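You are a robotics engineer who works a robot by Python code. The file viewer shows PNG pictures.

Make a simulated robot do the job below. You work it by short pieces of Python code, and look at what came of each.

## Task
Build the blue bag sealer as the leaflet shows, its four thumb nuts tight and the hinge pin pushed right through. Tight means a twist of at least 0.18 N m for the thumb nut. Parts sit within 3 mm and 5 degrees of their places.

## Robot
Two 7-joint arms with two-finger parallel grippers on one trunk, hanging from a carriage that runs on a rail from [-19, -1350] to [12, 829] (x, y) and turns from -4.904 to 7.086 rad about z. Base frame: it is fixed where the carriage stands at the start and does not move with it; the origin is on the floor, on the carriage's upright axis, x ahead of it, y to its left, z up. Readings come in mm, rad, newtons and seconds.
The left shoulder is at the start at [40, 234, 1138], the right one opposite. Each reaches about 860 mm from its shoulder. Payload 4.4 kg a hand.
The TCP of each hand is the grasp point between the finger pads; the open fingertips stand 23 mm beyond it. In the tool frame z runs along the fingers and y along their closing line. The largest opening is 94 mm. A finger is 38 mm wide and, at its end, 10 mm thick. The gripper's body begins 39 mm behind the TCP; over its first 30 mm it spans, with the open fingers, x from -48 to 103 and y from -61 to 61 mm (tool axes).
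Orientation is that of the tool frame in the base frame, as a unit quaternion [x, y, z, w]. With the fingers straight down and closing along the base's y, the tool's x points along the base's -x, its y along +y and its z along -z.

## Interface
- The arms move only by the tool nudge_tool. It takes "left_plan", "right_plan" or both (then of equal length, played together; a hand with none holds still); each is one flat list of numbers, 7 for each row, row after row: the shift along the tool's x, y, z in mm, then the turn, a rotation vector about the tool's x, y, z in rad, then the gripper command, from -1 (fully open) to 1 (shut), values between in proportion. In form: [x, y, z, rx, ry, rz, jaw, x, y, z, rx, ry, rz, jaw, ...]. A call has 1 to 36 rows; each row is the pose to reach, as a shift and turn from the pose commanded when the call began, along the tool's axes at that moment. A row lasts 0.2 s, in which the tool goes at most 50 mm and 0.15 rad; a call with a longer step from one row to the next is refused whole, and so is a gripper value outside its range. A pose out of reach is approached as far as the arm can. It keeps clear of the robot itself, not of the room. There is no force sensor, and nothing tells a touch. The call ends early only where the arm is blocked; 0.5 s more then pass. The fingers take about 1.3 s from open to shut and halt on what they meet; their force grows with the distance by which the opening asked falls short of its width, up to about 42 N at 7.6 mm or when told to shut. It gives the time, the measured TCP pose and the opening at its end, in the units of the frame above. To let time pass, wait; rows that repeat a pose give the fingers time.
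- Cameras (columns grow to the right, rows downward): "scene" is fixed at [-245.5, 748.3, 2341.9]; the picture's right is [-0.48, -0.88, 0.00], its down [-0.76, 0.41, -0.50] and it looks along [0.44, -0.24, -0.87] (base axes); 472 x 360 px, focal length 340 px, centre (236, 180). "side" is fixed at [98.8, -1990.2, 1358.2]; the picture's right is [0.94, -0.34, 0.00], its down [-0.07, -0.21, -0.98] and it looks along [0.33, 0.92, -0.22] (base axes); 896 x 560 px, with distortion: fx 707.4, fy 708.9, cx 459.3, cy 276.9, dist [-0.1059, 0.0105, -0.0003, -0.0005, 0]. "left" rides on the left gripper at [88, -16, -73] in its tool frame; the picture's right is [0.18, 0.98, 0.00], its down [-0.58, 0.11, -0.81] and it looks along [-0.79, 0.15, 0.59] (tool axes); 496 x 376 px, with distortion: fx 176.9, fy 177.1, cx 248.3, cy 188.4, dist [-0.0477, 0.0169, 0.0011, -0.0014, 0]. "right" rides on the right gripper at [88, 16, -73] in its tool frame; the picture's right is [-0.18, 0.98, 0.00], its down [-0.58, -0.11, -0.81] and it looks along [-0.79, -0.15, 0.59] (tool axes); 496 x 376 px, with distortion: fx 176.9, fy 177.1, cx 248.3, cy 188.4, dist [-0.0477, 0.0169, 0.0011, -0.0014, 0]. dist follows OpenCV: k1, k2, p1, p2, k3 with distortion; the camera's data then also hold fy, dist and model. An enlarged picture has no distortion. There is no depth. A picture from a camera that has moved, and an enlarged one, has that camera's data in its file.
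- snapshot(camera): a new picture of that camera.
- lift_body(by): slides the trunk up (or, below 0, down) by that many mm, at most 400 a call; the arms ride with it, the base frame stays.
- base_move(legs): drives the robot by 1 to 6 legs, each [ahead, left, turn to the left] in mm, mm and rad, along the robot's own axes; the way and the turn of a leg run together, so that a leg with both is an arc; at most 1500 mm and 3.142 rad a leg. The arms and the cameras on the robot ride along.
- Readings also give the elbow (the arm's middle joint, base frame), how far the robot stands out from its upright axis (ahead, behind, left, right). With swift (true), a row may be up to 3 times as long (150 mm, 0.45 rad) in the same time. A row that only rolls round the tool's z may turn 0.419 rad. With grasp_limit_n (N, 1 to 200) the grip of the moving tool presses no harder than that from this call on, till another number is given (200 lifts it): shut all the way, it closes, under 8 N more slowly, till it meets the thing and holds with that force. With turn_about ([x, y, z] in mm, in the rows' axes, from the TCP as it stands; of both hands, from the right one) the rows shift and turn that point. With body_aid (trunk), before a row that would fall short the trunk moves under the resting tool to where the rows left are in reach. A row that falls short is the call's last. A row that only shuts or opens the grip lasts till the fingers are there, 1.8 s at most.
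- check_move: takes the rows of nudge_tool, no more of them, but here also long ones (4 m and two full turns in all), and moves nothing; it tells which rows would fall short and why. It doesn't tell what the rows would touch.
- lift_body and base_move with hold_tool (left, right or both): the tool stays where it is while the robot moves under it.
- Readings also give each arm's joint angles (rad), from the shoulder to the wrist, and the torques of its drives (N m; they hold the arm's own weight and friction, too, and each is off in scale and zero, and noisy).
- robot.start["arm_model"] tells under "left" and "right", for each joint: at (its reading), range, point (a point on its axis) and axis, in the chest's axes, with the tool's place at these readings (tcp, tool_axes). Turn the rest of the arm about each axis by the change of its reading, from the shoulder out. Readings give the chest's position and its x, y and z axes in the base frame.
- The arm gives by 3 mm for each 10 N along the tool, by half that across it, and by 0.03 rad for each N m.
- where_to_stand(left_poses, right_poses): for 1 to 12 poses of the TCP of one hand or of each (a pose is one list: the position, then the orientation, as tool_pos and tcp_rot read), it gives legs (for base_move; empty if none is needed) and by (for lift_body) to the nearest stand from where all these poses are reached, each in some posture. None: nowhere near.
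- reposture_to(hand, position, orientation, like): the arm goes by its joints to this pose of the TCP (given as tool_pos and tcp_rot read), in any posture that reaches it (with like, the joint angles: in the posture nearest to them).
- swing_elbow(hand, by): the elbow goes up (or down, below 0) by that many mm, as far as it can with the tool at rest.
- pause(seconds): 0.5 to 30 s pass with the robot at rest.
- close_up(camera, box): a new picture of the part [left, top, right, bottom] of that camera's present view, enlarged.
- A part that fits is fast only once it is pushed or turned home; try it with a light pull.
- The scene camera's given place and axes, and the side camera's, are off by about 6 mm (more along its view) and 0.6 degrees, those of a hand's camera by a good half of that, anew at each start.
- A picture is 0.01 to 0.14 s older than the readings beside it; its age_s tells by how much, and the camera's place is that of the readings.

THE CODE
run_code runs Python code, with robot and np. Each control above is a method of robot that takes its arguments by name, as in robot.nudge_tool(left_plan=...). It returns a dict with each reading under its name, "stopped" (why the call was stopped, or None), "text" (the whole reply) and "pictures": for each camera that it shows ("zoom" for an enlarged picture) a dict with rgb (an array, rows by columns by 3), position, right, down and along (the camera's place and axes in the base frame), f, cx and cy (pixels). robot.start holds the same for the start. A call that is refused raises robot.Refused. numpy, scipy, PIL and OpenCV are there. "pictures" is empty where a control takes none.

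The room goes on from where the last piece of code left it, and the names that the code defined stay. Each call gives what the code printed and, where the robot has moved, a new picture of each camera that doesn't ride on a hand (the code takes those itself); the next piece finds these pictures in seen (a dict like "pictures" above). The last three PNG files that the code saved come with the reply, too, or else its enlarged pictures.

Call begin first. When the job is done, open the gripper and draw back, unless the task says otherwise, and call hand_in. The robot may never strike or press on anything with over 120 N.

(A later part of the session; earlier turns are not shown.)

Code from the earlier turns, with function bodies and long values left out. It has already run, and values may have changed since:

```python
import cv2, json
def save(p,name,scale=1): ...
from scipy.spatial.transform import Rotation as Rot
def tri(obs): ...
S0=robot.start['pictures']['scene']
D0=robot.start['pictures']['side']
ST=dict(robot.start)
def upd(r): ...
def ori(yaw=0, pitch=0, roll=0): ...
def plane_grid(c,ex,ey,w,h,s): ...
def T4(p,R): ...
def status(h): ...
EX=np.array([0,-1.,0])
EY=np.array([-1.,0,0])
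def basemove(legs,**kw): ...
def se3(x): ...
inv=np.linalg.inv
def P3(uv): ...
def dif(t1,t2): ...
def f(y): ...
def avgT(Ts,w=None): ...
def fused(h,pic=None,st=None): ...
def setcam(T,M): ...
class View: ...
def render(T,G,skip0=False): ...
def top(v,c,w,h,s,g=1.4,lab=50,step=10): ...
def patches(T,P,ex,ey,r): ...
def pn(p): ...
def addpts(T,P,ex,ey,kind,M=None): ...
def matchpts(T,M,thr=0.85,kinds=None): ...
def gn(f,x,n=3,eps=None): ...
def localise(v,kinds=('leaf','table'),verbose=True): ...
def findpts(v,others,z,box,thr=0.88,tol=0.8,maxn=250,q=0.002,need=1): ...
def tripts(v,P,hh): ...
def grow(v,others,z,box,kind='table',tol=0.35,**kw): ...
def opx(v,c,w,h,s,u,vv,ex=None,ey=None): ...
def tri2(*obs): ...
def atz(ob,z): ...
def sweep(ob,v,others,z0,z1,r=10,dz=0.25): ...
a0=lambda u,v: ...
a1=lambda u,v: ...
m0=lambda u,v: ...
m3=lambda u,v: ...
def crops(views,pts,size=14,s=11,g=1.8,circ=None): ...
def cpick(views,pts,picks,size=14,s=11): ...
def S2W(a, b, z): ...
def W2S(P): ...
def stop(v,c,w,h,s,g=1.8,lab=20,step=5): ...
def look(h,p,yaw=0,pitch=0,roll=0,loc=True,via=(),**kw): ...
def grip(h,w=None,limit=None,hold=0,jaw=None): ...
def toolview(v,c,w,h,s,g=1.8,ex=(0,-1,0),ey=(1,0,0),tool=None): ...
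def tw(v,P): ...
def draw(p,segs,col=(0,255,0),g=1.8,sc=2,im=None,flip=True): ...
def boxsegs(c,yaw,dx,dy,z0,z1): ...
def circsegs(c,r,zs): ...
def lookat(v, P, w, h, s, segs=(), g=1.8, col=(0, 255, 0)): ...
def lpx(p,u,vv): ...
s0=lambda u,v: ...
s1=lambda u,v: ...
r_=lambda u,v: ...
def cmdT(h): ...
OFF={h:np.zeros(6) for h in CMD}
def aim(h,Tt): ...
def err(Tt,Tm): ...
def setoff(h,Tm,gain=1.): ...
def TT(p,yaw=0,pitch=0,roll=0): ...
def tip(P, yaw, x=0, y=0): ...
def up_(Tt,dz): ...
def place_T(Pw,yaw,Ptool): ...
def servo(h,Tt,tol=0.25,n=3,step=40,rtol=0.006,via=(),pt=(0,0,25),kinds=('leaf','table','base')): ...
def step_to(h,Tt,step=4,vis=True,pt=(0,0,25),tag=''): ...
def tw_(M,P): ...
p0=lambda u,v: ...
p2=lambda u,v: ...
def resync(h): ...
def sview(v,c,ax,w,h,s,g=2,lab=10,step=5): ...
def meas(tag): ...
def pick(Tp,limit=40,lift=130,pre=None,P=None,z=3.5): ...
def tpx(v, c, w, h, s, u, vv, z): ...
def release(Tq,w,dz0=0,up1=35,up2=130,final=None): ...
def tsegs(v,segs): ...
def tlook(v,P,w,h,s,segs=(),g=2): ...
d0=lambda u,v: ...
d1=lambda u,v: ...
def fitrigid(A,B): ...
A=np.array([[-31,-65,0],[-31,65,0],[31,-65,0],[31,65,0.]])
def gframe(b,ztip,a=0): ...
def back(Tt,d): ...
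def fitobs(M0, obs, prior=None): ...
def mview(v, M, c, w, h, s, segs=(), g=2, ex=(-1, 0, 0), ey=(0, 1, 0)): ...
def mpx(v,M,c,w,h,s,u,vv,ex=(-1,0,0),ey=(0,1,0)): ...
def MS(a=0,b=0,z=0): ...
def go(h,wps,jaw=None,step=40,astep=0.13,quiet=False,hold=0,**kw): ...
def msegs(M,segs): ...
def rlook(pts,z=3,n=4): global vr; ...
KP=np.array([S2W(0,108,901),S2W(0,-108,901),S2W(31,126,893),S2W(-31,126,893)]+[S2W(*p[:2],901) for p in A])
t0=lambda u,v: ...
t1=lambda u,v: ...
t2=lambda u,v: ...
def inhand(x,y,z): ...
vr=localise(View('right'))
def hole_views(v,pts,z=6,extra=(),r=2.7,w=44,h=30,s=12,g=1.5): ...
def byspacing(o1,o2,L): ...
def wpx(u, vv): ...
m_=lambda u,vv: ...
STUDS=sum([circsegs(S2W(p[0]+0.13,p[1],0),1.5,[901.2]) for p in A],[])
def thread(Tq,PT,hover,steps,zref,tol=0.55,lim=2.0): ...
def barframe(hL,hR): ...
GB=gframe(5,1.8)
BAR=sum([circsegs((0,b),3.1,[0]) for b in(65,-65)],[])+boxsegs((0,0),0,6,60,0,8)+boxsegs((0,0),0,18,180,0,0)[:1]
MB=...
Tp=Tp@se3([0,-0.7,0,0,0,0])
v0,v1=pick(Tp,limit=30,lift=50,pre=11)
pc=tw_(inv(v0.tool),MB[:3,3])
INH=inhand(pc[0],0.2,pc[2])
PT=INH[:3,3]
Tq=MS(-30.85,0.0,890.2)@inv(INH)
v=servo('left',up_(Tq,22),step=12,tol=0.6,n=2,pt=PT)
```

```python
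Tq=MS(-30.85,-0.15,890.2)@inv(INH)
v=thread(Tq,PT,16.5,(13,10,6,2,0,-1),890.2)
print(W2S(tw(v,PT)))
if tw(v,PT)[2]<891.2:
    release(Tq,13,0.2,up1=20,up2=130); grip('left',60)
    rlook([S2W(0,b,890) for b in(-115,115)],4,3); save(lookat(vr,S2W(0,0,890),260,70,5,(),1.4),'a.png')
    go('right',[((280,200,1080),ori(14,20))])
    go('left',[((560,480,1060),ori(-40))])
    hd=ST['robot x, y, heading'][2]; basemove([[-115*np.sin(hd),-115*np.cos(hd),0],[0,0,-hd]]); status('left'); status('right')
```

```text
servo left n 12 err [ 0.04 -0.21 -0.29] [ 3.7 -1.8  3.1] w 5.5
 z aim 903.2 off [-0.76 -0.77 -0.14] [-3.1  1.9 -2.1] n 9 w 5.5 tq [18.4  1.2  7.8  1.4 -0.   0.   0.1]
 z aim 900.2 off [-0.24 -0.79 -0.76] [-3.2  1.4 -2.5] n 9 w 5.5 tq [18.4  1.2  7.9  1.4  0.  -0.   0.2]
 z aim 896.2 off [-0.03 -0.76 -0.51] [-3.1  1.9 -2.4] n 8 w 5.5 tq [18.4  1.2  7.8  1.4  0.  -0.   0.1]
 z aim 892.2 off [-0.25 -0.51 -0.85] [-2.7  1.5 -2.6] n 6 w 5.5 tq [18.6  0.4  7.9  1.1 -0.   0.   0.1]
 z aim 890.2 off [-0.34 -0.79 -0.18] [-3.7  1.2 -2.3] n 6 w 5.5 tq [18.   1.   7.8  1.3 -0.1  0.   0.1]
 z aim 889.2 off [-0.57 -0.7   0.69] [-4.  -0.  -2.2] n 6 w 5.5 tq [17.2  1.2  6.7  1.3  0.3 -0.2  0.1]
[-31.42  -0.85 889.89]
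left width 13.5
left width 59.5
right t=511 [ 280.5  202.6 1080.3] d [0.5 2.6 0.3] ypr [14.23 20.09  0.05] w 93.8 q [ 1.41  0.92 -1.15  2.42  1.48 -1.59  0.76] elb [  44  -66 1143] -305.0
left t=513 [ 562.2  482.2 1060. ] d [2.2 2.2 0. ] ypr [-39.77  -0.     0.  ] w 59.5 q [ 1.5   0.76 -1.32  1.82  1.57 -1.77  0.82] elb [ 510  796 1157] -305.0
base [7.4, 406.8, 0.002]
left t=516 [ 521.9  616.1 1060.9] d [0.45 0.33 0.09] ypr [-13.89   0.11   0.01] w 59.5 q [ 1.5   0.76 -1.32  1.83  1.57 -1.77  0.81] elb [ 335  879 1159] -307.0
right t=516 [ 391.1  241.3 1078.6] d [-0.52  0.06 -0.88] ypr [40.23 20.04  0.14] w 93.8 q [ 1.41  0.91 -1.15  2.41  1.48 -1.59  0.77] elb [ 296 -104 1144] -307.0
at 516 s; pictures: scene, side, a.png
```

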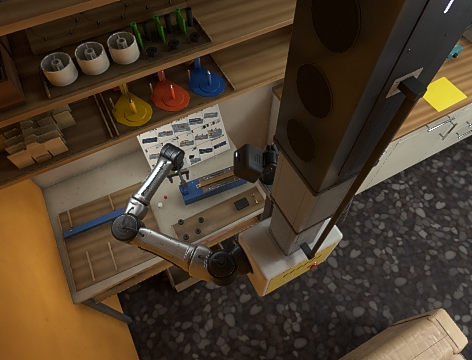

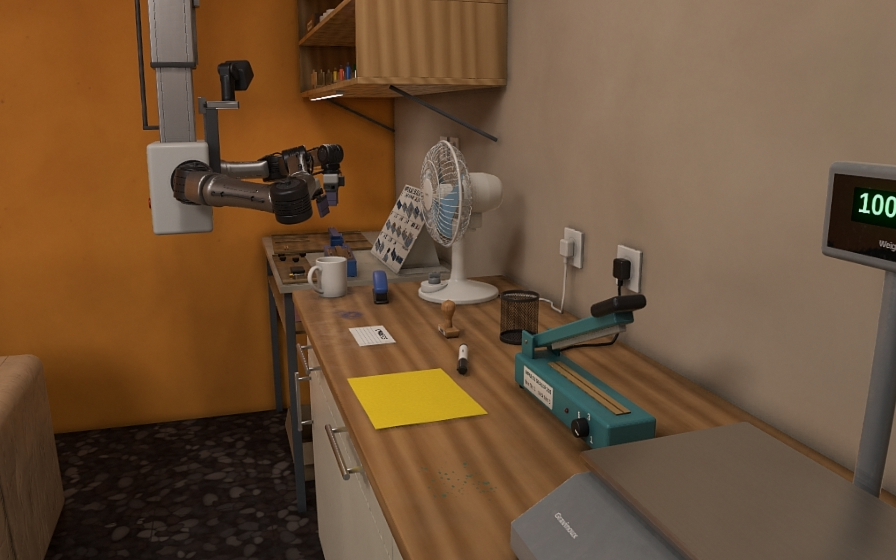

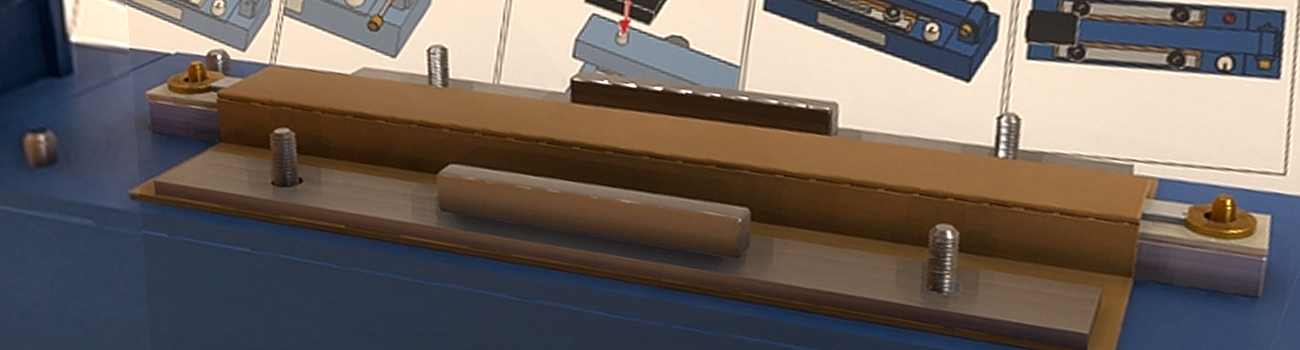

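```python
NV=[]
NP=np.array([(412,688,850),(377,601,850),(333,698,850),(333,638,850.)])
v=look('left',(400,650,980),0,-15); v.more(plane_grid((370,650,845),EX,EY,140,120,0.1).reshape(-1,3),4.5,4); NV.append(v)
go('right',[((330,380,1020),ori(70,25)),((330,470,990),ori(80,25))])
vr=localise(View('right')); 
for p in NP: vr.at(p,6)
NV.append(vr)
save(top(NV[0],(372,650,850),140,120,6,2,20,5),'a.png')
save(np.hstack([lookat(vr,p-[0,0,5],40,36,9,(),2.2) for p in NP]),'b.png')
```

```text
left t=517 [399.  649.2 978.8] d [-1.  -0.8 -1.2] ypr [ -0.12 -15.06  -0.02] w 59.5 q [ 1.32  0.96 -1.36  2.13  1.69 -1.75  1.17] elb [ 280  930 1116] -307.0
loc left n 5 / 5 leaf 0 corr [-1.   0.1 -1.  -0.2 -1.1  0.2] sd [0.22 0.16 0.23] med 0.07
right t=520 [329.3 470.3 989.1] d [-0.7  0.3 -0.9] ypr [79.81 25.03 -0.15] w 93.8 q [ 1.26  0.3  -1.4   2.26  1.17 -1.44  0.51] elb [ 398   92 1061] -307.0
loc right n 25 / 25 leaf 19 corr [ 0.6  0.1 -0.5 -1.6 -0.9 -0.5] sd [0.12 0.09 0.14] med 0.05
at 519 s; pictures: scene, side, a.png, b.png
```

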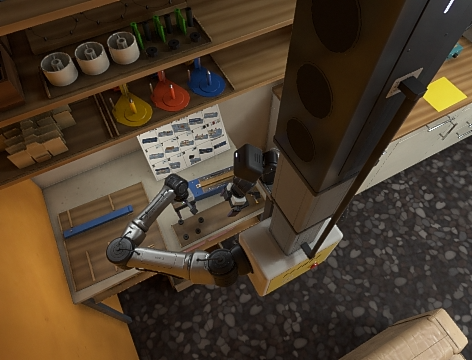

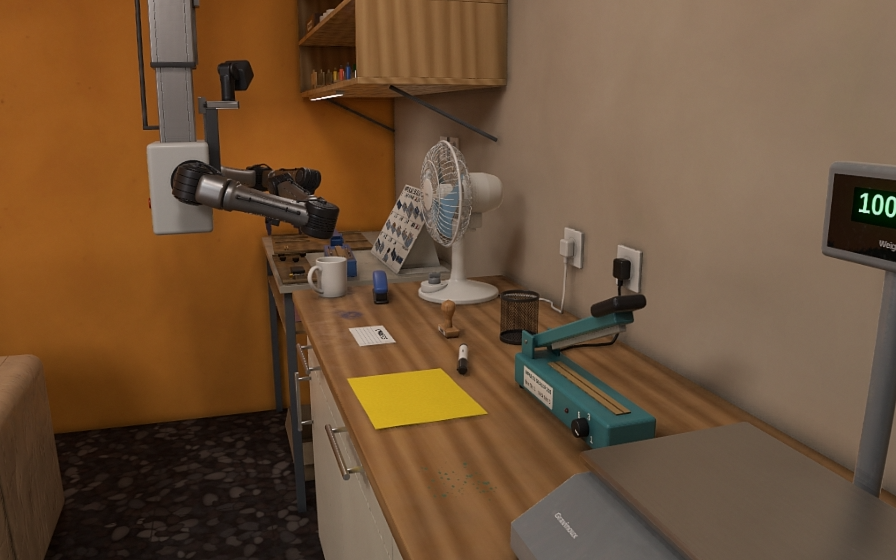

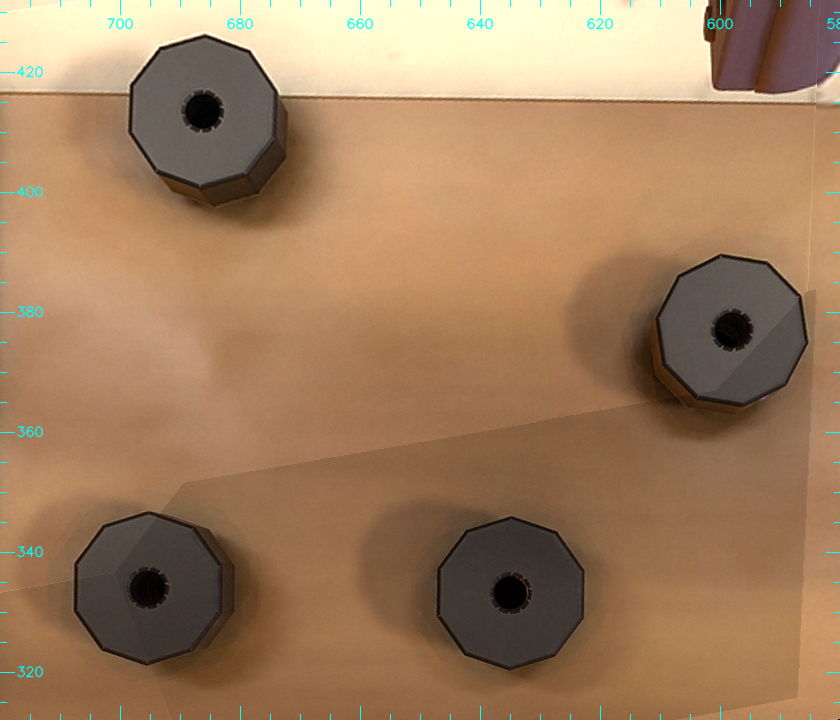

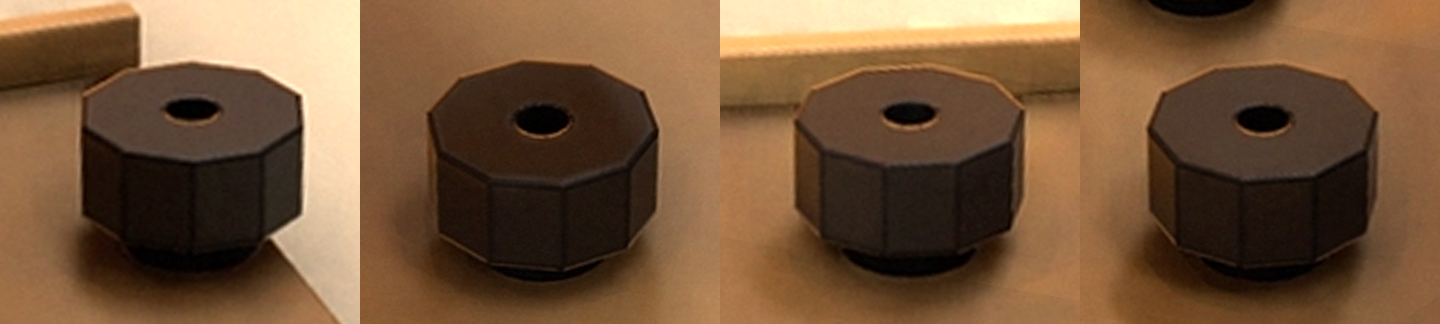

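```python
n0=lambda u,v:opx(NV[0],(372,650,850),140,120,6,u,v)
NC=[]
for i,(a,b) in enumerate(zip([(203,111),(732.5,330),(148.5,588),(511,593)],[(192,110),(542,120),(910,114),(1263,119)])):
    lookat(NV[1],NP[i]-[0,0,5],40,36,9); X,e=tri2(n0(*a),lpx(NV[1].last,b[0]-360*i,b[1])); NC.append(X); print(X,e)
NC=np.array(NC); NY=[-1.5,9.4,-0.7,-0.5]
print('mug',tri([(S0,341,135),(D0,332,261)]),'fan',tri([(S0,335,67),(D0,445,192)]))
go('right',[((330,380,1030),ori(60,25)),((350,290,1010),ori(35,45))])
vr=localise(View('right')); KP=np.array([S2W(*p[:2],901.2) for p in A])
for k in KP: vr.at(k,6)
v=look('left',S2W(-20,0,1010),-6,-10)
for k in KP: v.at(k,6)
save(crops([v,vr],KP,circ=1.5,size=12,s=12),'a.png'); KV=[v,vr]
```

```text
[412.58 685.61 852.42] [0.06 0.06]
[376.41 598.35 852.44] [0.12 0.12]
[333.85 694.57 852.58] [0.16 0.16]
[333.03 634.86 852.46] [0.16 0.16]
mug (array([ 399.44, -193.83, 1002.74]), [11.11, 11.11]) fan (array([ 667.23, -298.88, 1179.06]), [4.73, 4.73])
right hand would fall short: row 4, 5, 6, 7, 8 (row 4: joint 4 at its end (1 is at the shoulder); short by 9.0 mm and 0.052 rad; the last pose is in reach with the trunk moved by 150.0 mm; with body_aid the robot looks for a place from which the rows are in reach) [(1, array([ 330.,  440., 1003.])), (5, array([ 338.,  344., 1022.]))]
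Traceback (most recent call last):
  File "code107", line 8, in <module>
    go('right',[((330,380,1030),ori(60,25)),((350,290,1010),ori(35,45))])
    ~~^^^^^^^^^^^^^^^^^^^^^^^^^^^^^^^^^^^^^^^^^^^^^^^^^^^^^^^^^^^^^^^^^^^
  File "code79", line 11, in go
    if 'every row is in reach' not in r['text']: print(r['text'],[(i+1,s[0].round()) for i,s in enumerate(part)][::4]); raise Halt('not moved')
                                                                                                                        ^^^^^^^^^^^^^^^^^^^^^^^
Halt: not moved
at 519 s; pictures: scene, side
```

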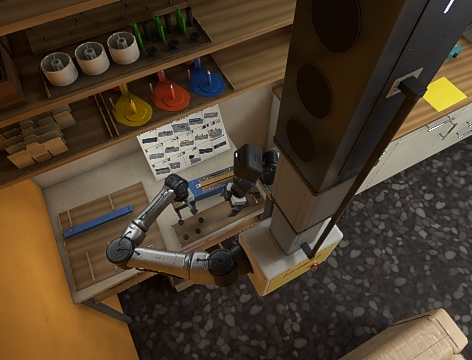

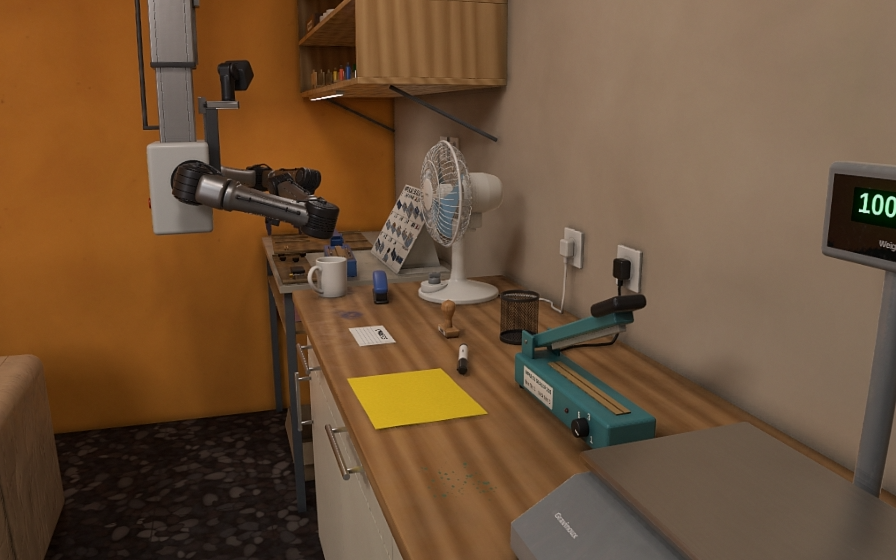

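```python
go('right',[((370,400,1040),ori(70,25)),((440,260,1050),ori(70,30)),((440,200,1030),ori(72,38))])
vr=localise(View('right')); KP=np.array([S2W(*p[:2],901.2) for p in A])
for k in KP: vr.at(k,6)
v=look('left',S2W(-20,0,1010),-6,-10)
for k in KP: v.at(k,6)
save(crops([v,vr],KP,circ=1.5,size=12,s=12),'a.png'); KV=[v,vr]
```

```text
right t=522 [ 441.   200.  1030.2] d [1.  0.  0.2] ypr [71.94 37.89 -0.25] w 93.8 q [ 1.12  1.14 -1.07  2.22  1.63 -1.1  -0.25] elb [ 220 -156 1104] -307.0
loc right n 36 / 40 leaf 33 corr [ 0.3  0.8 -0.2 -0.9 -1.8 -0.4] sd [0.1  0.11 0.12] med 0.11
left t=524 [ 490.3  433.5 1009.3] d [-0.38 -0.13 -0.7 ] ypr [ -6.   -10.21  -0.19] w 59.5 q [ 1.44  0.33 -1.4   1.66  1.63 -1.76  1.23] elb [ 403  735 1128] -307.0
loc left n 11 / 11 leaf 0 corr [-0.8  1.1 -0.5 -0.4 -0.8 -0.6] sd [0.16 0.12 0.12] med 0.04
at 524 s; pictures: scene, side, a.png
```

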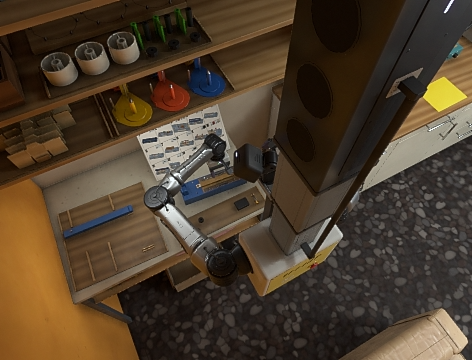

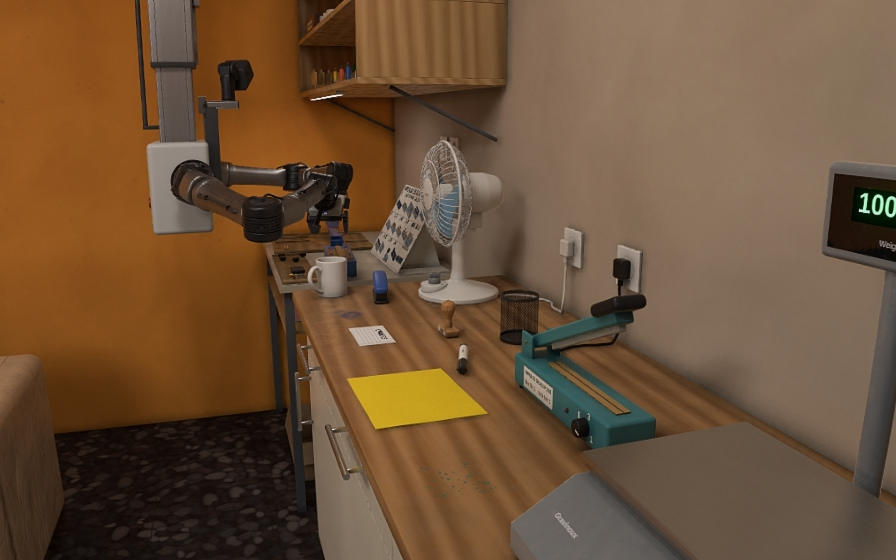

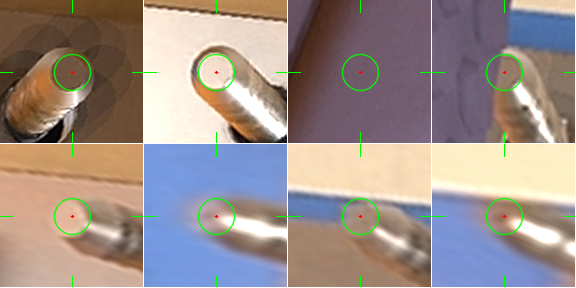

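```python
def nutseg(c,yaw,z0,z1):
    a=np.radians(np.arange(11)*36+yaw); return [np.c_[c[0]+12.6*np.cos(a),c[1]+12.6*np.sin(a),np.full(11,z)] for z in(z0,z1)]+circsegs(c,3.2,[z1])
def picknut(i,yaw):
    grip('left',33); Tp=tip((NC[i][0],NC[i][1],846.3),yaw)
    v=servo('left',up_(Tp,14),via=[aim('left',up_(Tp,140))],step=25,tol=0.6,n=3)
    v0,v1=pick(Tp,limit=20,lift=120,z=5); zt=v0.tool[2,3]-852.5
    return v0,v1,zt
def findhole(v,zt,c=(0,0)):
    s=20; M=v.tool; im=render(v.T,plane_grid(tw(v,(c[0],c[1],zt)),M[:3,:3]@[0,-1,0],M[:3,:3]@[1,0,0],14,14,s)).astype(float).mean(2)
    best=None; im=cv2.GaussianBlur(im,(0,0),1.5); a=np.linspace(0,2*np.pi,60,endpoint=False)
    from scipy.ndimage import map_coordinates as mc
    for dx in np.arange(-2.5,2.5,0.05):
        for dy in np.arange(-1,1,0.05):
            u=140-dy*s; w=140+dx*s
            sc=(mc(im,[w+3.4*s*np.sin(a),u+3.4*s*np.cos(a)],order=1)-mc(im,[w+2.6*s*np.sin(a),u+2.6*s*np.cos(a)],order=1)).mean()
            if best is None or sc>best[0]: best=(sc,c[0]+dx,c[1]+dy)
    return best
v0,v1,zt=picknut(0,NY[0]); b=findhole(v1,zt); print(zt,b)
save(np.hstack([mview(u,u.tool@inhand(b[1],b[2],zt),(0,0,0),40,40,12,nutseg((0,0),90,0,0),3) for u in(v0,v1)]),'a.png')
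```

```text
left width 33.6
servo left n 4 err [ 0.97  0.3  -0.28] [ 4.9  0.8 -1.2] w 33.6
servo left n 4 err [-0.63  0.09 -0.26] [ 5.5  1.6 -1.9] w 33.6
servo left n 4 err [-0.51  0.08  0.64] [-7.4 -2.5 -2. ] w 33.6
left width 23.2
at grasp [412.03 685.39 869.04] n 4 tilt [ 1.8 -3.4  1.6]
left t=535 [411.3 686.6 989.1] d [-1.07  0.56 -0.3 ] ypr [-1.38  0.23  0.12] w 23.2 q [ 1.33  1.1  -1.35  2.22  1.48 -1.64  1.08] elb [ 237  964 1133] -307.0
16.537802448592174 (np.float64(14.472118645148601), np.float64(-1.650000000000003), np.float64(0.3500000000000012))
at 535 s; pictures: scene, side, a.png
```

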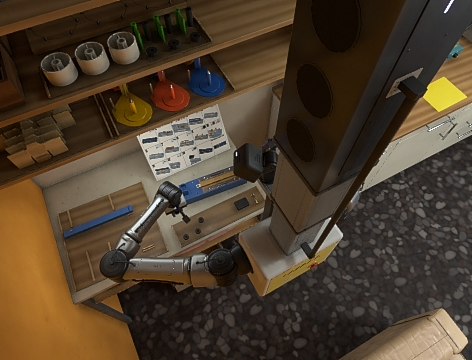

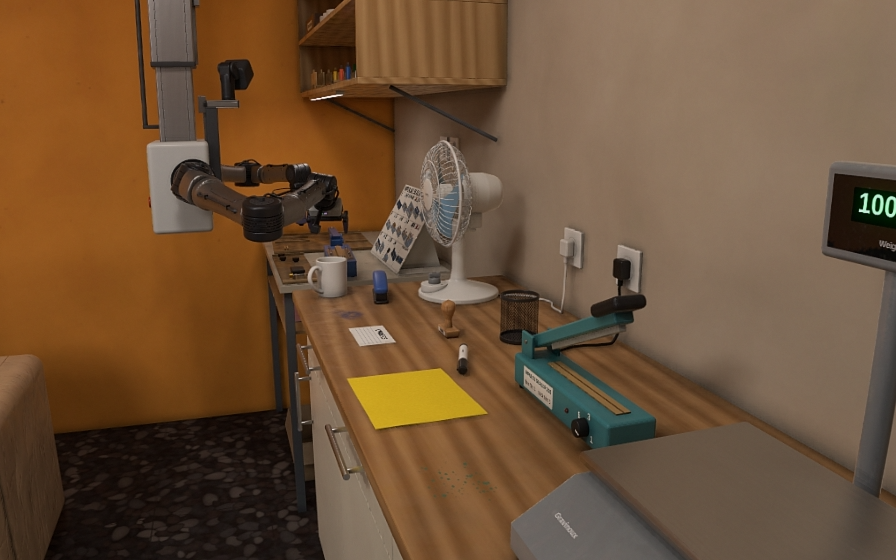

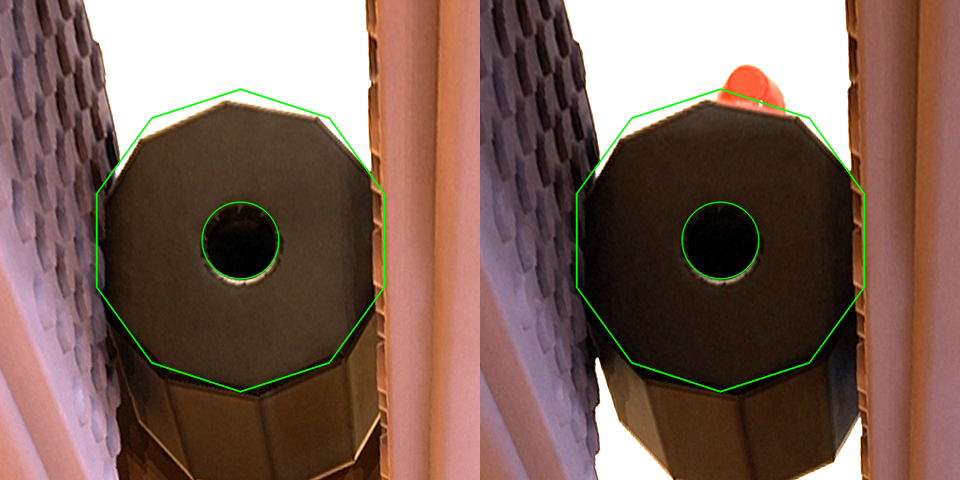

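```python
PT=np.array([-0.9,0.25,zt+16.6]); STUD=[S2W(31.1,65,0),S2W(31.1,-64.9,0),S2W(-30.8,65,0),S2W(-30.9,-65,0)]
def nutT(k,z,yaw): return place_T(STUD[k]+[0,0,z],yaw,PT)
def q7(): return ST['left_joint angles'][6]
k=0
go('left',[((500,560,1000),ori(40)),aim('left',nutT(k,960,90))])
Y0=90+np.degrees(2.85-q7()); print(Y0)
v=servo('left',nutT(k,905,Y0),step=12,tol=0.5,n=4,pt=PT)
rlook([STUD[k]+[0,0,900]],6,1); ima=lookat(vr,STUD[k]+[0,0,905],60,45,8,circsegs(tw(v,PT),8,[tw(v,PT)[2]]),2)
for z in(901,899,897):
    v=step_to('left',nutT(k,z,Y0),pt=PT,step=2)
rlook([STUD[k]+[0,0,900]],6,1); save(np.hstack([ima,lookat(vr,STUD[k]+[0,0,905],60,45,8,(),2)]),'a.png')
```

```text
left t=538 [547.2 492.4 993.9] d [-1.1  -0.1   0.67] ypr [90.   -0.16 -0.16] w 23.2 q [ 1.4   0.45 -1.36  1.64  1.42 -1.71  2.74] elb [ 389  778 1113] -307.0
96.4744230849783
servo left n 23 err [-0.38 -0.83  1.15] [-1.1 -2.5 -3.4] w 23.2
servo left n 23 err [ 0.32  0.31 -1.29] [-1.1 -2.1 -3.4] w 23.2
servo left n 23 err [ 0.52  0.43 -0.4 ] [-1.1 -2.6 -3. ] w 23.2
servo left n 23 err [ 0.14 -0.45 -0.36] [3.2 4.5 6.5] w 23.2
 z aim 901.0 off [-1.01 -0.51 -1.25] [1.3 2.3 3.2] n 22 w 23.2 tq [21.5 -0.4  7.9  1.4  0.   0.   0.1]
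 z aim 899.0 off [-0.97 -0.48 -1.14] [0.7 1.5 2.6] n 21 w 23.2 tq [20.9 -0.5  7.9  1.1  0.  -0.   0.1]
 z aim 897.0 off [-0.81 -0.38 -0.7 ] [1.  2.1 2.6] n 20 w 23.2 tq [21.  -0.6  7.8  1.1  0.   0.   0.1]
at 543 s; pictures: scene, side, a.png
```

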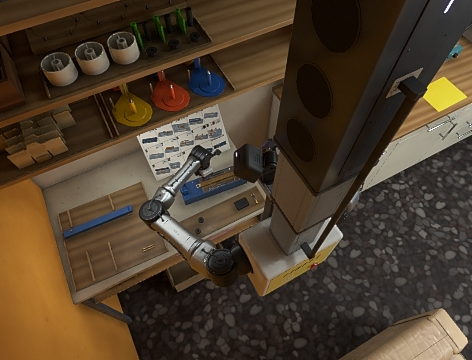

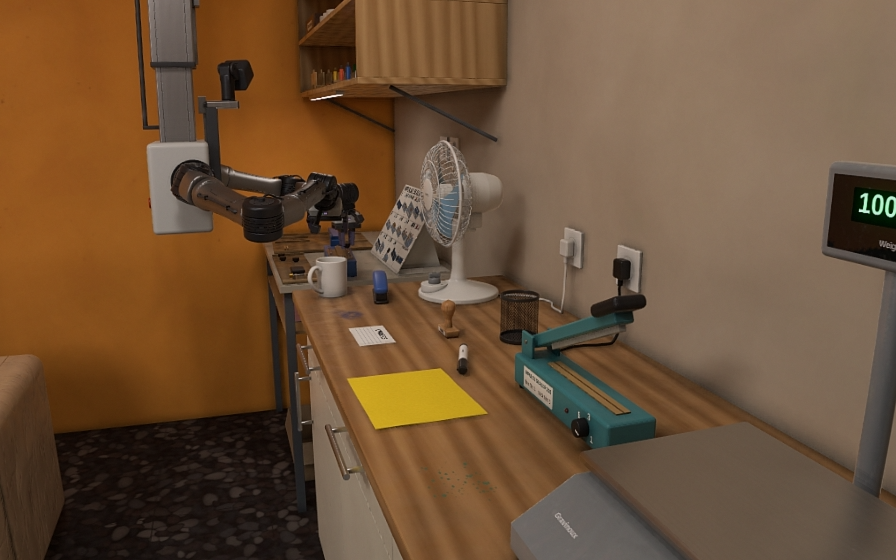

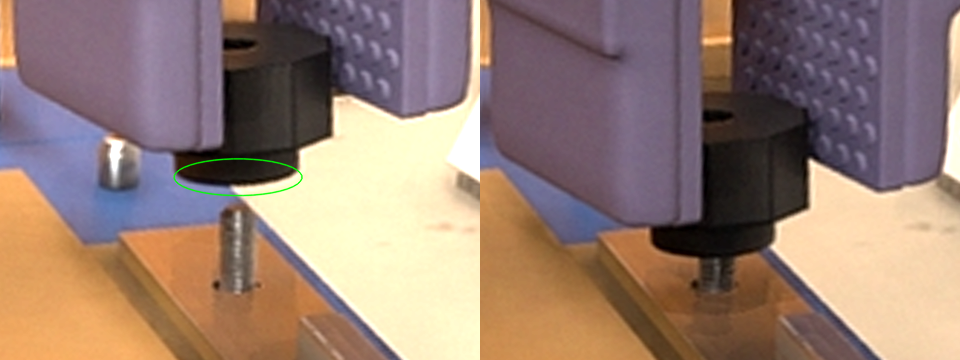

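```python
OFF['left'][:3]+=[0.4,0.2,0]
for z in(895.5,894,892.5):
    v=step_to('left',nutT(k,z,Y0),pt=PT,step=2)
    if tw(v,PT)[2]-z>1.0: break
rlook([STUD[k]+[0,0,900]],6,1); save(lookat(vr,STUD[k]+[0,0,900],60,40,9,circsegs(STUD[k],7.5,[890.2]),2),'a.png')
```

```text
z aim 895.5 off [-0.33  0.03 -1.2 ] [0.2 2.6 2.7] n 20 w 23.2 tq [21.1 -0.6  7.9  1.  -0.  -0.2  0.1]
 z aim 894.0 off [-0.27 -0.17 -0.8 ] [0.5 2.7 2.8] n 20 w 23.2 tq [21.1 -0.3  7.8  1.2 -0.  -0.1  0.1]
 z aim 892.5 off [-0.11 -0.47 -0.19] [0.5 2.3 2.6] n 20 w 23.2 tq [21.1 -0.2  7.8  0.9  0.1 -0.3  0.1]
at 545 s; pictures: scene, side, a.png
```

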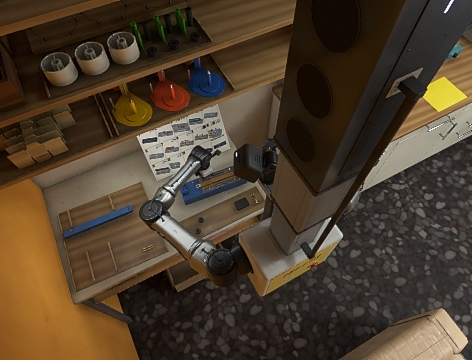

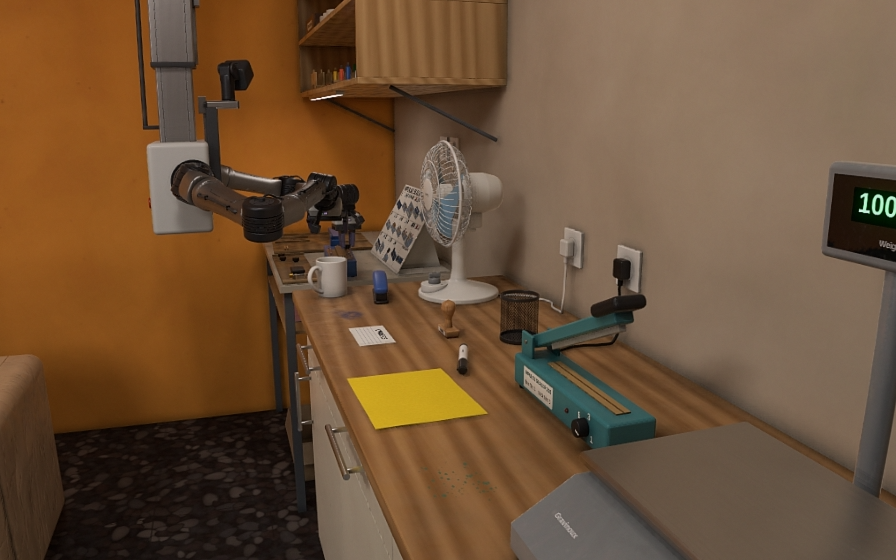

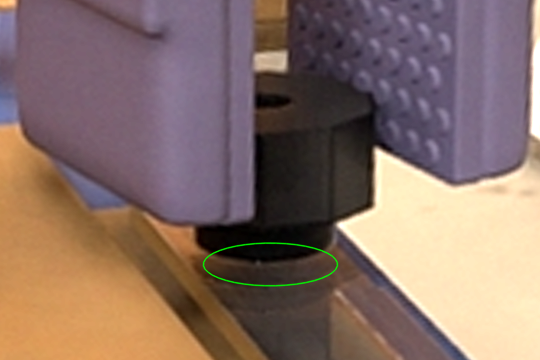

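```python
for z in(891.3,890.2):
    v=step_to('left',nutT(k,z,Y0),pt=PT,step=2)
    if tw(v,PT)[2]-z>1.0: break
print('tips',tw(v,(0,0,23)))
rlook([STUD[k]+[0,0,900]],6,1); v.at(tw(v,(0,0,17)),5)
save(np.hstack([lookat(vr,STUD[k]+[0,0,900],60,40,9,(),2),mview(v,v.tool@inhand(-0.9,0.25,zt),(0,0,0),40,40,9,nutseg((0,0),90,0,0),3)]),'a.png')
```

```text
z aim 891.3 off [-0.1  -0.47  0.98] [0.8 2.4 2.7] n 20 w 23.2 tq [20.2 -0.2  7.2  1.  -0.1 -0.1  0.1]
 z aim 890.2 off [-0.13 -0.46  2.08] [0.7 2.  2.3] n 20 w 23.2 tq [18.2  0.8  6.   0.9 -0.2  0.   0.1]
tips [548.46 491.65 902.42]
at 546 s; pictures: scene, side, a.png
```

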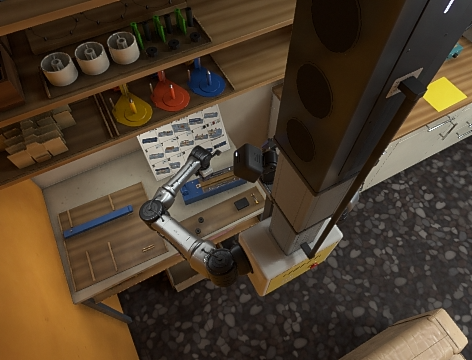

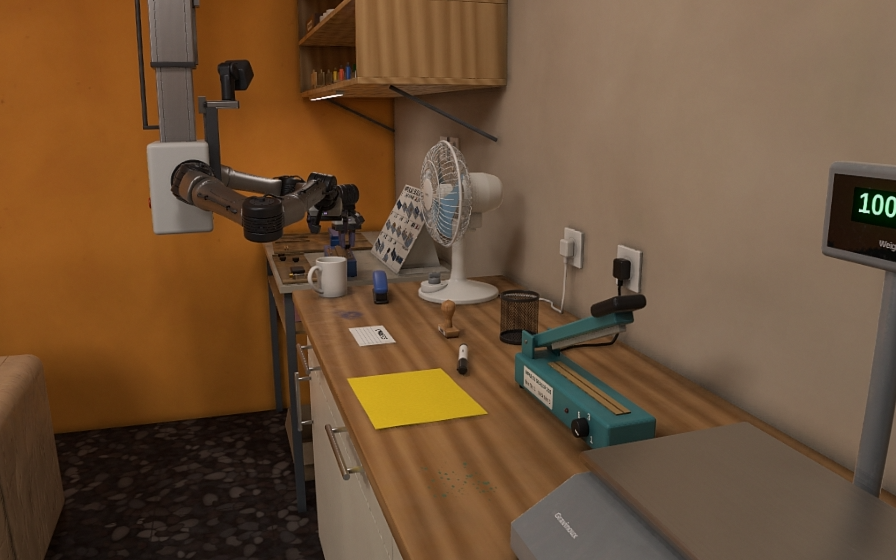

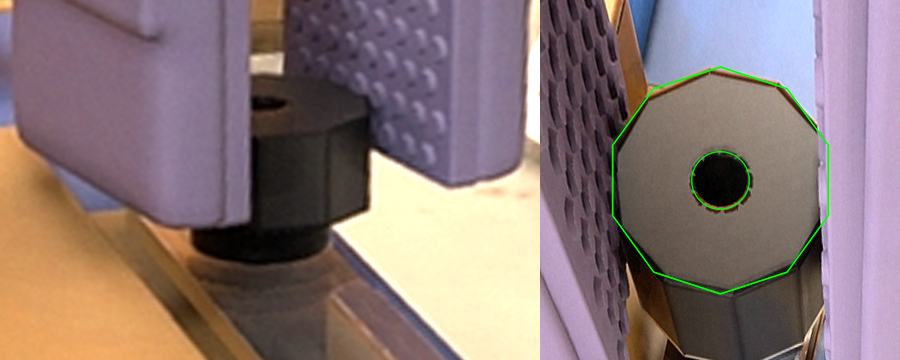

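```python
def tq7(n=1):
    t=[ST['left_joint torques'][6]]
    for i in range(n-1): t.append(upd(robot.pause(seconds=0.5))['left_joint torques'][6])
    return np.mean(t)
def yawof(M): return np.degrees(np.arctan2(M[1,1],M[0,1]))-90
def turn(k,z,y0,y1,vis=True,n=1):
    m=max(1,int(np.ceil(abs(y1-y0)/7.5))); rows=[aim('left',nutT(k,z,y)) for y in np.linspace(y0,y1,m+1)[1:]]
    go('left',rows,quiet=True,astep=0.14)
    v=View('left',vis)
    if vis: localise(v,verbose=False)
    P=tw(v,PT); lag=(yawof(v.tool)-y1+180)%360-180
    print('yaw %.0f lag %.2f'%(y1,lag),'z %.2f'%P[2],'xy',(P-STUD[k])[:2],'n',getattr(v,'nm',0),'t7 %.3f'%tq7(n),'q7 %.2f'%q7(),'w',ST['left_width'],'t1',ST['left_joint torques'][0]); return v
y=Y0; z=891
for i in range(8):
    v=turn(k,z,y,y-40); y-=40; z=min(z,tw(v,PT)[2]-1.0)
    if abs(ST['left_joint torques'][6]-0.1)>0.2: break
rlook([STUD[k]+[0,0,900]],6,1); save(lookat(vr,STUD[k]+[0,0,900],60,40,9,(),2),'a.png')
```

```text
yaw 56 lag -0.11 z 892.13 xy [-0.25 -0.15] n 22 t7 0.060 q7 2.13 w 23.2 t1 19.48
yaw 16 lag 0.15 z 891.95 xy [-0.16  0.04] n 13 t7 0.050 q7 1.45 w 23.2 t1 19.33
yaw -24 lag 0.22 z 891.76 xy [0.15 0.1 ] n 7 t7 0.100 q7 0.76 w 23.2 t1 19.09
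yaw -64 lag 0.16 z 891.52 xy [ 0.23 -0.09] n 16 t7 0.060 q7 0.06 w 22.9 t1 19.44
yaw -104 lag 0.23 z 891.20 xy [ 0.12 -0.05] n 19 t7 0.050 q7 -0.64 w 22.9 t1 19.3
yaw -144 lag 0.13 z 891.29 xy [ 0.19 -0.2 ] n 11 t7 0.060 q7 -1.34 w 22.9 t1 19.66
yaw -184 lag -0.06 z 891.38 xy [ 0.08 -0.21] n 3 t7 0.050 q7 -2.04 w 22.9 t1 19.4
yaw -224 lag 0.07 z 891.06 xy [-0.13 -0.2 ] n 4 t7 0.120 q7 -2.73 w 22.9 t1 19.26
at 558 s; pictures: scene, side, a.png
```

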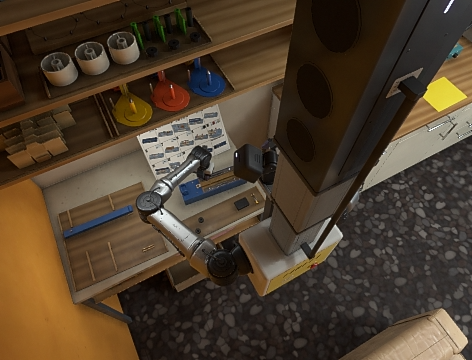

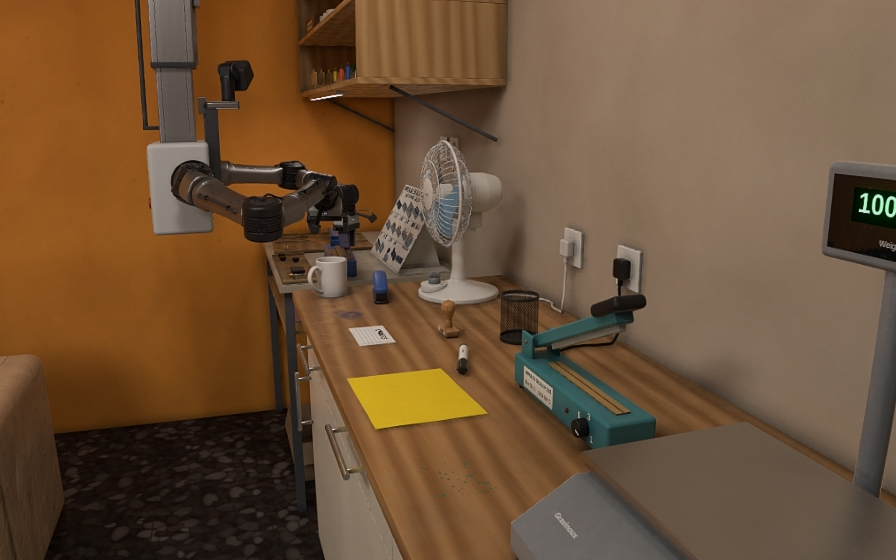

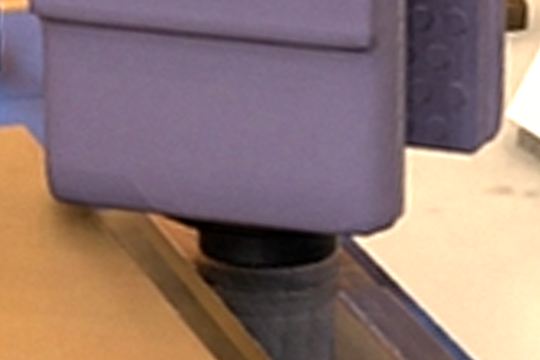

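```python
def regrip(k,znut,y,dy=324,limit=20,overlap=5.3):
    # znut: model height of the nut's foot; returns new yaw
    global PT
    go('left',[aim('left',nutT(k,znut,y))+(3,)],quiet=True); grip('left',32)
    PT=np.array([0,0.25,23-overlap+16.6])
    go('left',[aim('left',nutT(k,znut+1.5,y))+(3,)],quiet=True)
    m=int(np.ceil(abs(dy)/8)); go('left',[aim('left',nutT(k,znut+1.5,a)) for a in np.linspace(y,y+dy,m+1)[1:]],quiet=True,astep=0.145)
    v=servo('left',nutT(k,znut,y+dy),step=3,tol=0.7,n=2,pt=PT)
    grip('left',None,limit=limit,hold=1); v=localise(View('left'),verbose=False); print('regripped',tw(v,PT)-STUD[k],'t7',tq7(3)); return y+dy,tw(v,PT)[2]
def run_down(k,z,y,yend,stepdeg=15,thr=0.15,pitch=1.5,t0=0.07):
    out=[]
    while y-stepdeg>=yend-0.01:
        z-=pitch*stepdeg/360; m=int(np.ceil(stepdeg/7.6))
        go('left',[aim('left',nutT(k,z,a)) for a in np.linspace(y,y-stepdeg,m+1)[1:]],quiet=True,astep=0.145); y-=stepdeg
        t=ST['left_joint torques'][6]; F=fused('left'); out.append('%.0f:%.2f/%.1f/%.1f'%(y,t,(yawof(F)-y+180)%360-180,ST['left_width']))
        if abs(t-t0)>thr: break
    print(' '.join(out)); return y,z,abs(t-t0)>thr
y,z=regrip(k,891.0,y)
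y,z,hit=run_down(k,z-0.5,y,y-320)
print(hit,tq7(4)); v=localise(View('left')); print(tw(v,PT)-STUD[k],tw(v,(0,0,23)))
rlook([STUD[k]+[0,0,900]],6,1); save(lookat(vr,STUD[k]+[0,0,900],60,40,9,(),2),'a.png')
```

```text
left width 32.0
servo left n 19 err [-0.65 -0.19  0.26] [-3.9  1.6  2.6] w 32.0
left width 23.9
regripped [ -0.17  -0.09 890.6 ] t7 0.1366666666666667
85:0.13/0.1/23.1 70:0.10/-0.1/22.9 55:0.07/0.2/22.9 40:0.02/-0.1/22.9 25:0.10/0.0/22.9 10:0.07/-0.1/22.9 -5:0.06/0.1/22.9 -20:0.11/-0.1/22.9 -35:0.06/-0.1/22.9 -50:0.06/-0.3/22.9 -65:0.07/-0.2/23.2 -80:0.04/-0.1/23.1 -95:0.08/0.0/23.1 -110:0.07/-0.0/23.1 -125:0.07/-0.1/23.1 -140:0.05/-0.1/23.1 -155:0.06/-0.1/23.1 -170:0.10/0.1/23.1 -185:0.06/-0.3/23.1 -200:0.05/-0.2/23.1 -215:0.09/0.0/23.1
False 0.08
loc left n 2 / 2 leaf 0 corr [-0.3  0.1 -0.1 -0.  -0.1 -0.2] sd [0.16 0.17 0.38] med 0.04
[ -0.67   0.06 889.36] [547.7  493.26 900.66]
at 589 s; pictures: scene, side, a.png
```

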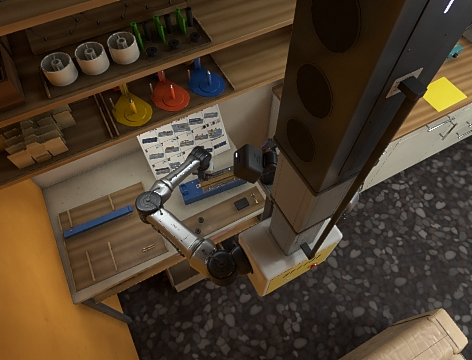

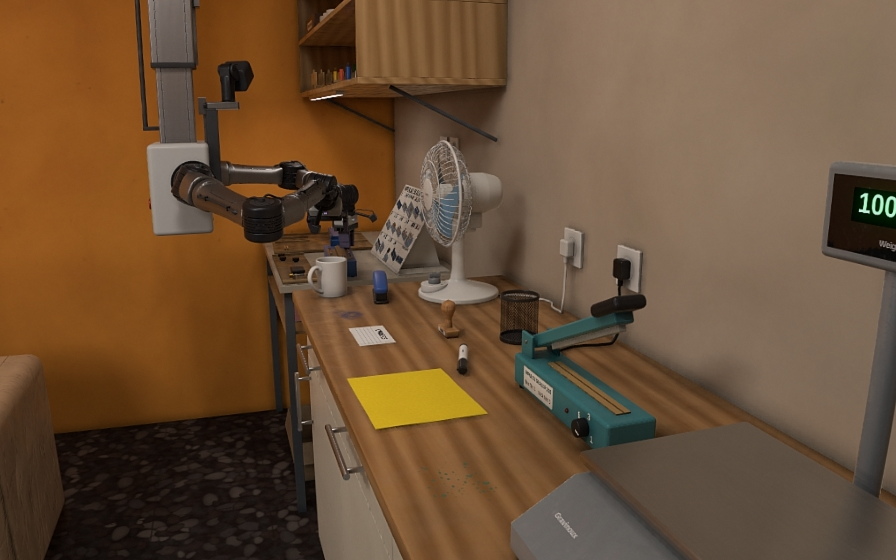

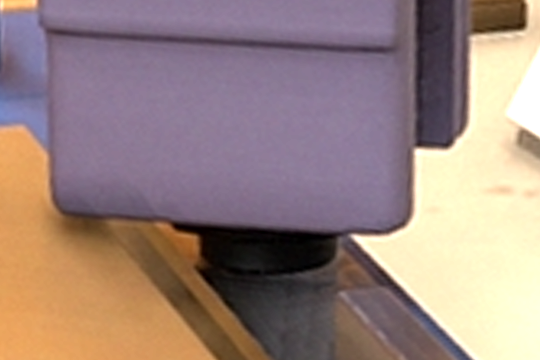

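```python
y,z=regrip(k,889.8,y,dy=288,overlap=5.3)
y,z,hit=run_down(k,z-0.3,y,y-280,stepdeg=10,thr=0.12,pitch=1.0)
print(hit,tq7(4)); v=localise(View('left')); print(tw(v,PT)-STUD[k],tw(v,(0,0,23)))
rlook([STUD[k]+[0,0,900]],6,1); v.at(tw(v,(0,0,17)),5)
save(np.hstack([lookat(vr,STUD[k]+[0,0,900],60,40,9,(),2),mview(v,v.tool@inhand(0,0.25,17.7),(0,0,0),40,40,9,nutseg((0,0),90,0,0),3)]),'a.png')
```

```text
left width 32.0
servo left n 18 err [ 0.57 -0.62  1.63] [-3.  -2.4  0.8] w 32.0
servo left n 18 err [-0.34 -0.09 -0.25] [-3.4 -1.4  1.2] w 32.0
left width 24.5
regripped [ -0.09   0.19 890.27] t7 0.12
63:0.06/-0.3/24.5 53:0.06/-0.1/24.5 43:0.04/0.1/24.5 33:0.09/-0.1/24.5 23:0.03/0.2/24.5 13:0.08/-0.1/24.5 3:0.05/-0.1/24.5 -7:0.06/0.2/24.3 -17:0.05/-0.0/24.3 -27:0.12/0.1/24.3 -37:0.05/0.2/24.3 -47:0.09/0.0/24.3 -57:0.06/-0.2/24.3 -67:0.05/-0.1/24.3 -77:0.16/-0.2/24.3 -87:0.08/0.3/24.3 -97:0.05/0.0/24.3 -107:0.08/-0.2/24.3 -117:0.06/0.1/24.3 -127:0.07/-0.1/24.3 -137:0.08/-0.1/24.3 -147:0.06/-0.1/24.3 -157:0.05/-0.1/24.3 -167:0.07/-0.2/24.3 -177:0.06/-0.2/24.3 -187:0.08/0.0/24.3 -197:0.17/-0.0/24.3 -207:0.08/0.3/24.3
False 0.135
loc left n 0 / 1
[ -1.    -0.06 888.49] [547.37 493.13 899.79]
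at 626 s; pictures: scene, side, a.png
```

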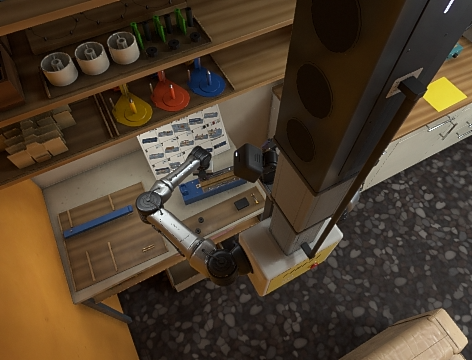

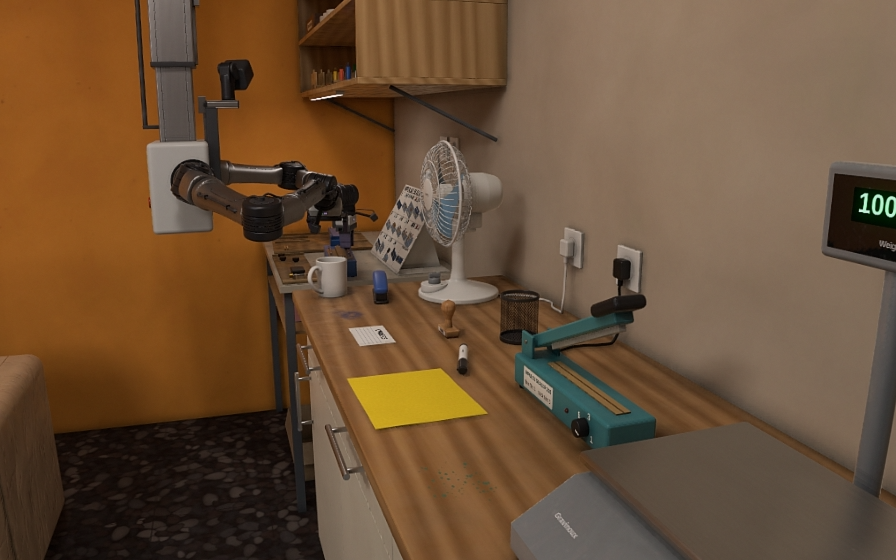

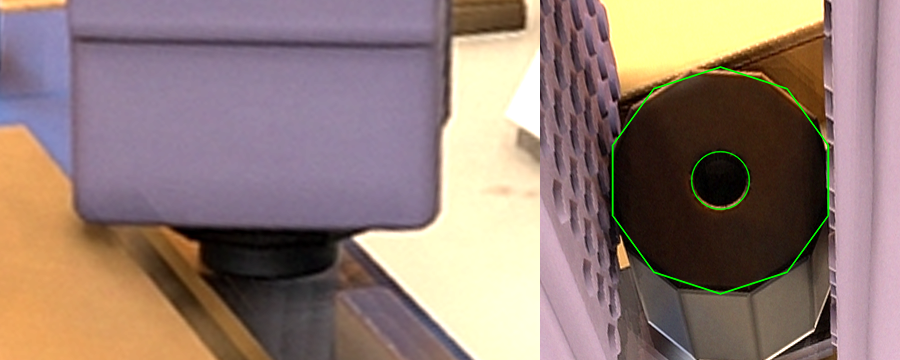

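```python
def rewind(k,y,y1,ztip=902.0):
    global PT
    grip('left',33); PT=np.array([0,0.25,23.])
    go('left',[aim('left',nutT(k,ztip,y))+(3,)],quiet=True)
    m=int(np.ceil(abs(y1-y)/8)); go('left',[aim('left',nutT(k,ztip,a)) for a in np.linspace(y,y1,m+1)[1:]],quiet=True,astep=0.145)
    return servo('left',nutT(k,ztip,y1),step=3,tol=0.7,n=2,pt=PT)
def fitnut(v,k,z0=907):
    # fit the ten-sided top: height and flat direction, nut on the stud's axis
    from scipy.ndimage import map_coordinates as mc
    v.at(STUD[k]+[0,0,z0],4.5); best=None
    for z in np.arange(z0-3,z0+3,0.1):
        s=8; im=render(v.T,plane_grid(STUD[k]+[0,0,z],[1,0,0],[0,1,0],32,32,s)).astype(np.float32); im=cv2.GaussianBlur(np.log(im+10),(0,0),1.0)
        gx=cv2.Sobel(im,cv2.CV_32F,1,0); gy=cv2.Sobel(im,cv2.CV_32F,0,1)
        for ph in np.arange(0,36,1.):
            an=np.radians(ph+36*np.arange(10))[:,None]; t=np.linspace(-3,3,7)[None]; X=11.8*np.cos(an)-t*np.sin(an); Y=11.8*np.sin(an)+t*np.cos(an)
            xi=np.round(X*s+128).astype(int); yi=np.round(Y*s+128).astype(int)
            g=np.abs((gx[yi,xi]*np.cos(an)[...,None]+gy[yi,xi]*np.sin(an)[...,None]).mean(1)).sum(1); sc=np.sqrt(g).sum()
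            if best is None or sc>best[0]: best=(sc,z,ph)
    return best
v=rewind(k,y,90); y=90; b=fitnut(v,k); print(b)
def nutpic(v,k,b): return mview(v,T4(STUD[k]+[0,0,b[1]],Rot.identity()),(0,0,0),40,40,9,nutseg((0,0),b[2]+18,0,0),2.5,ex=(1,0,0),ey=(0,-1,0))
rlook([STUD[k]+[0,0,900]],6,1)
save(np.hstack([lookat(vr,STUD[k]+[0,0,900],60,40,9,circsegs(STUD[k],7.5,[890.2]),2.5),nutpic(v,k,b)]),'a.png')
```

```text
left width 32.8
servo left n 19 err [ 0.38  0.33 -0.69] [-3.5  0.   1.9] w 32.8
(np.float64(22.80549949753634), np.float64(906.5000000000006), np.float64(7.0))
at 637 s; pictures: scene, side, a.png
```

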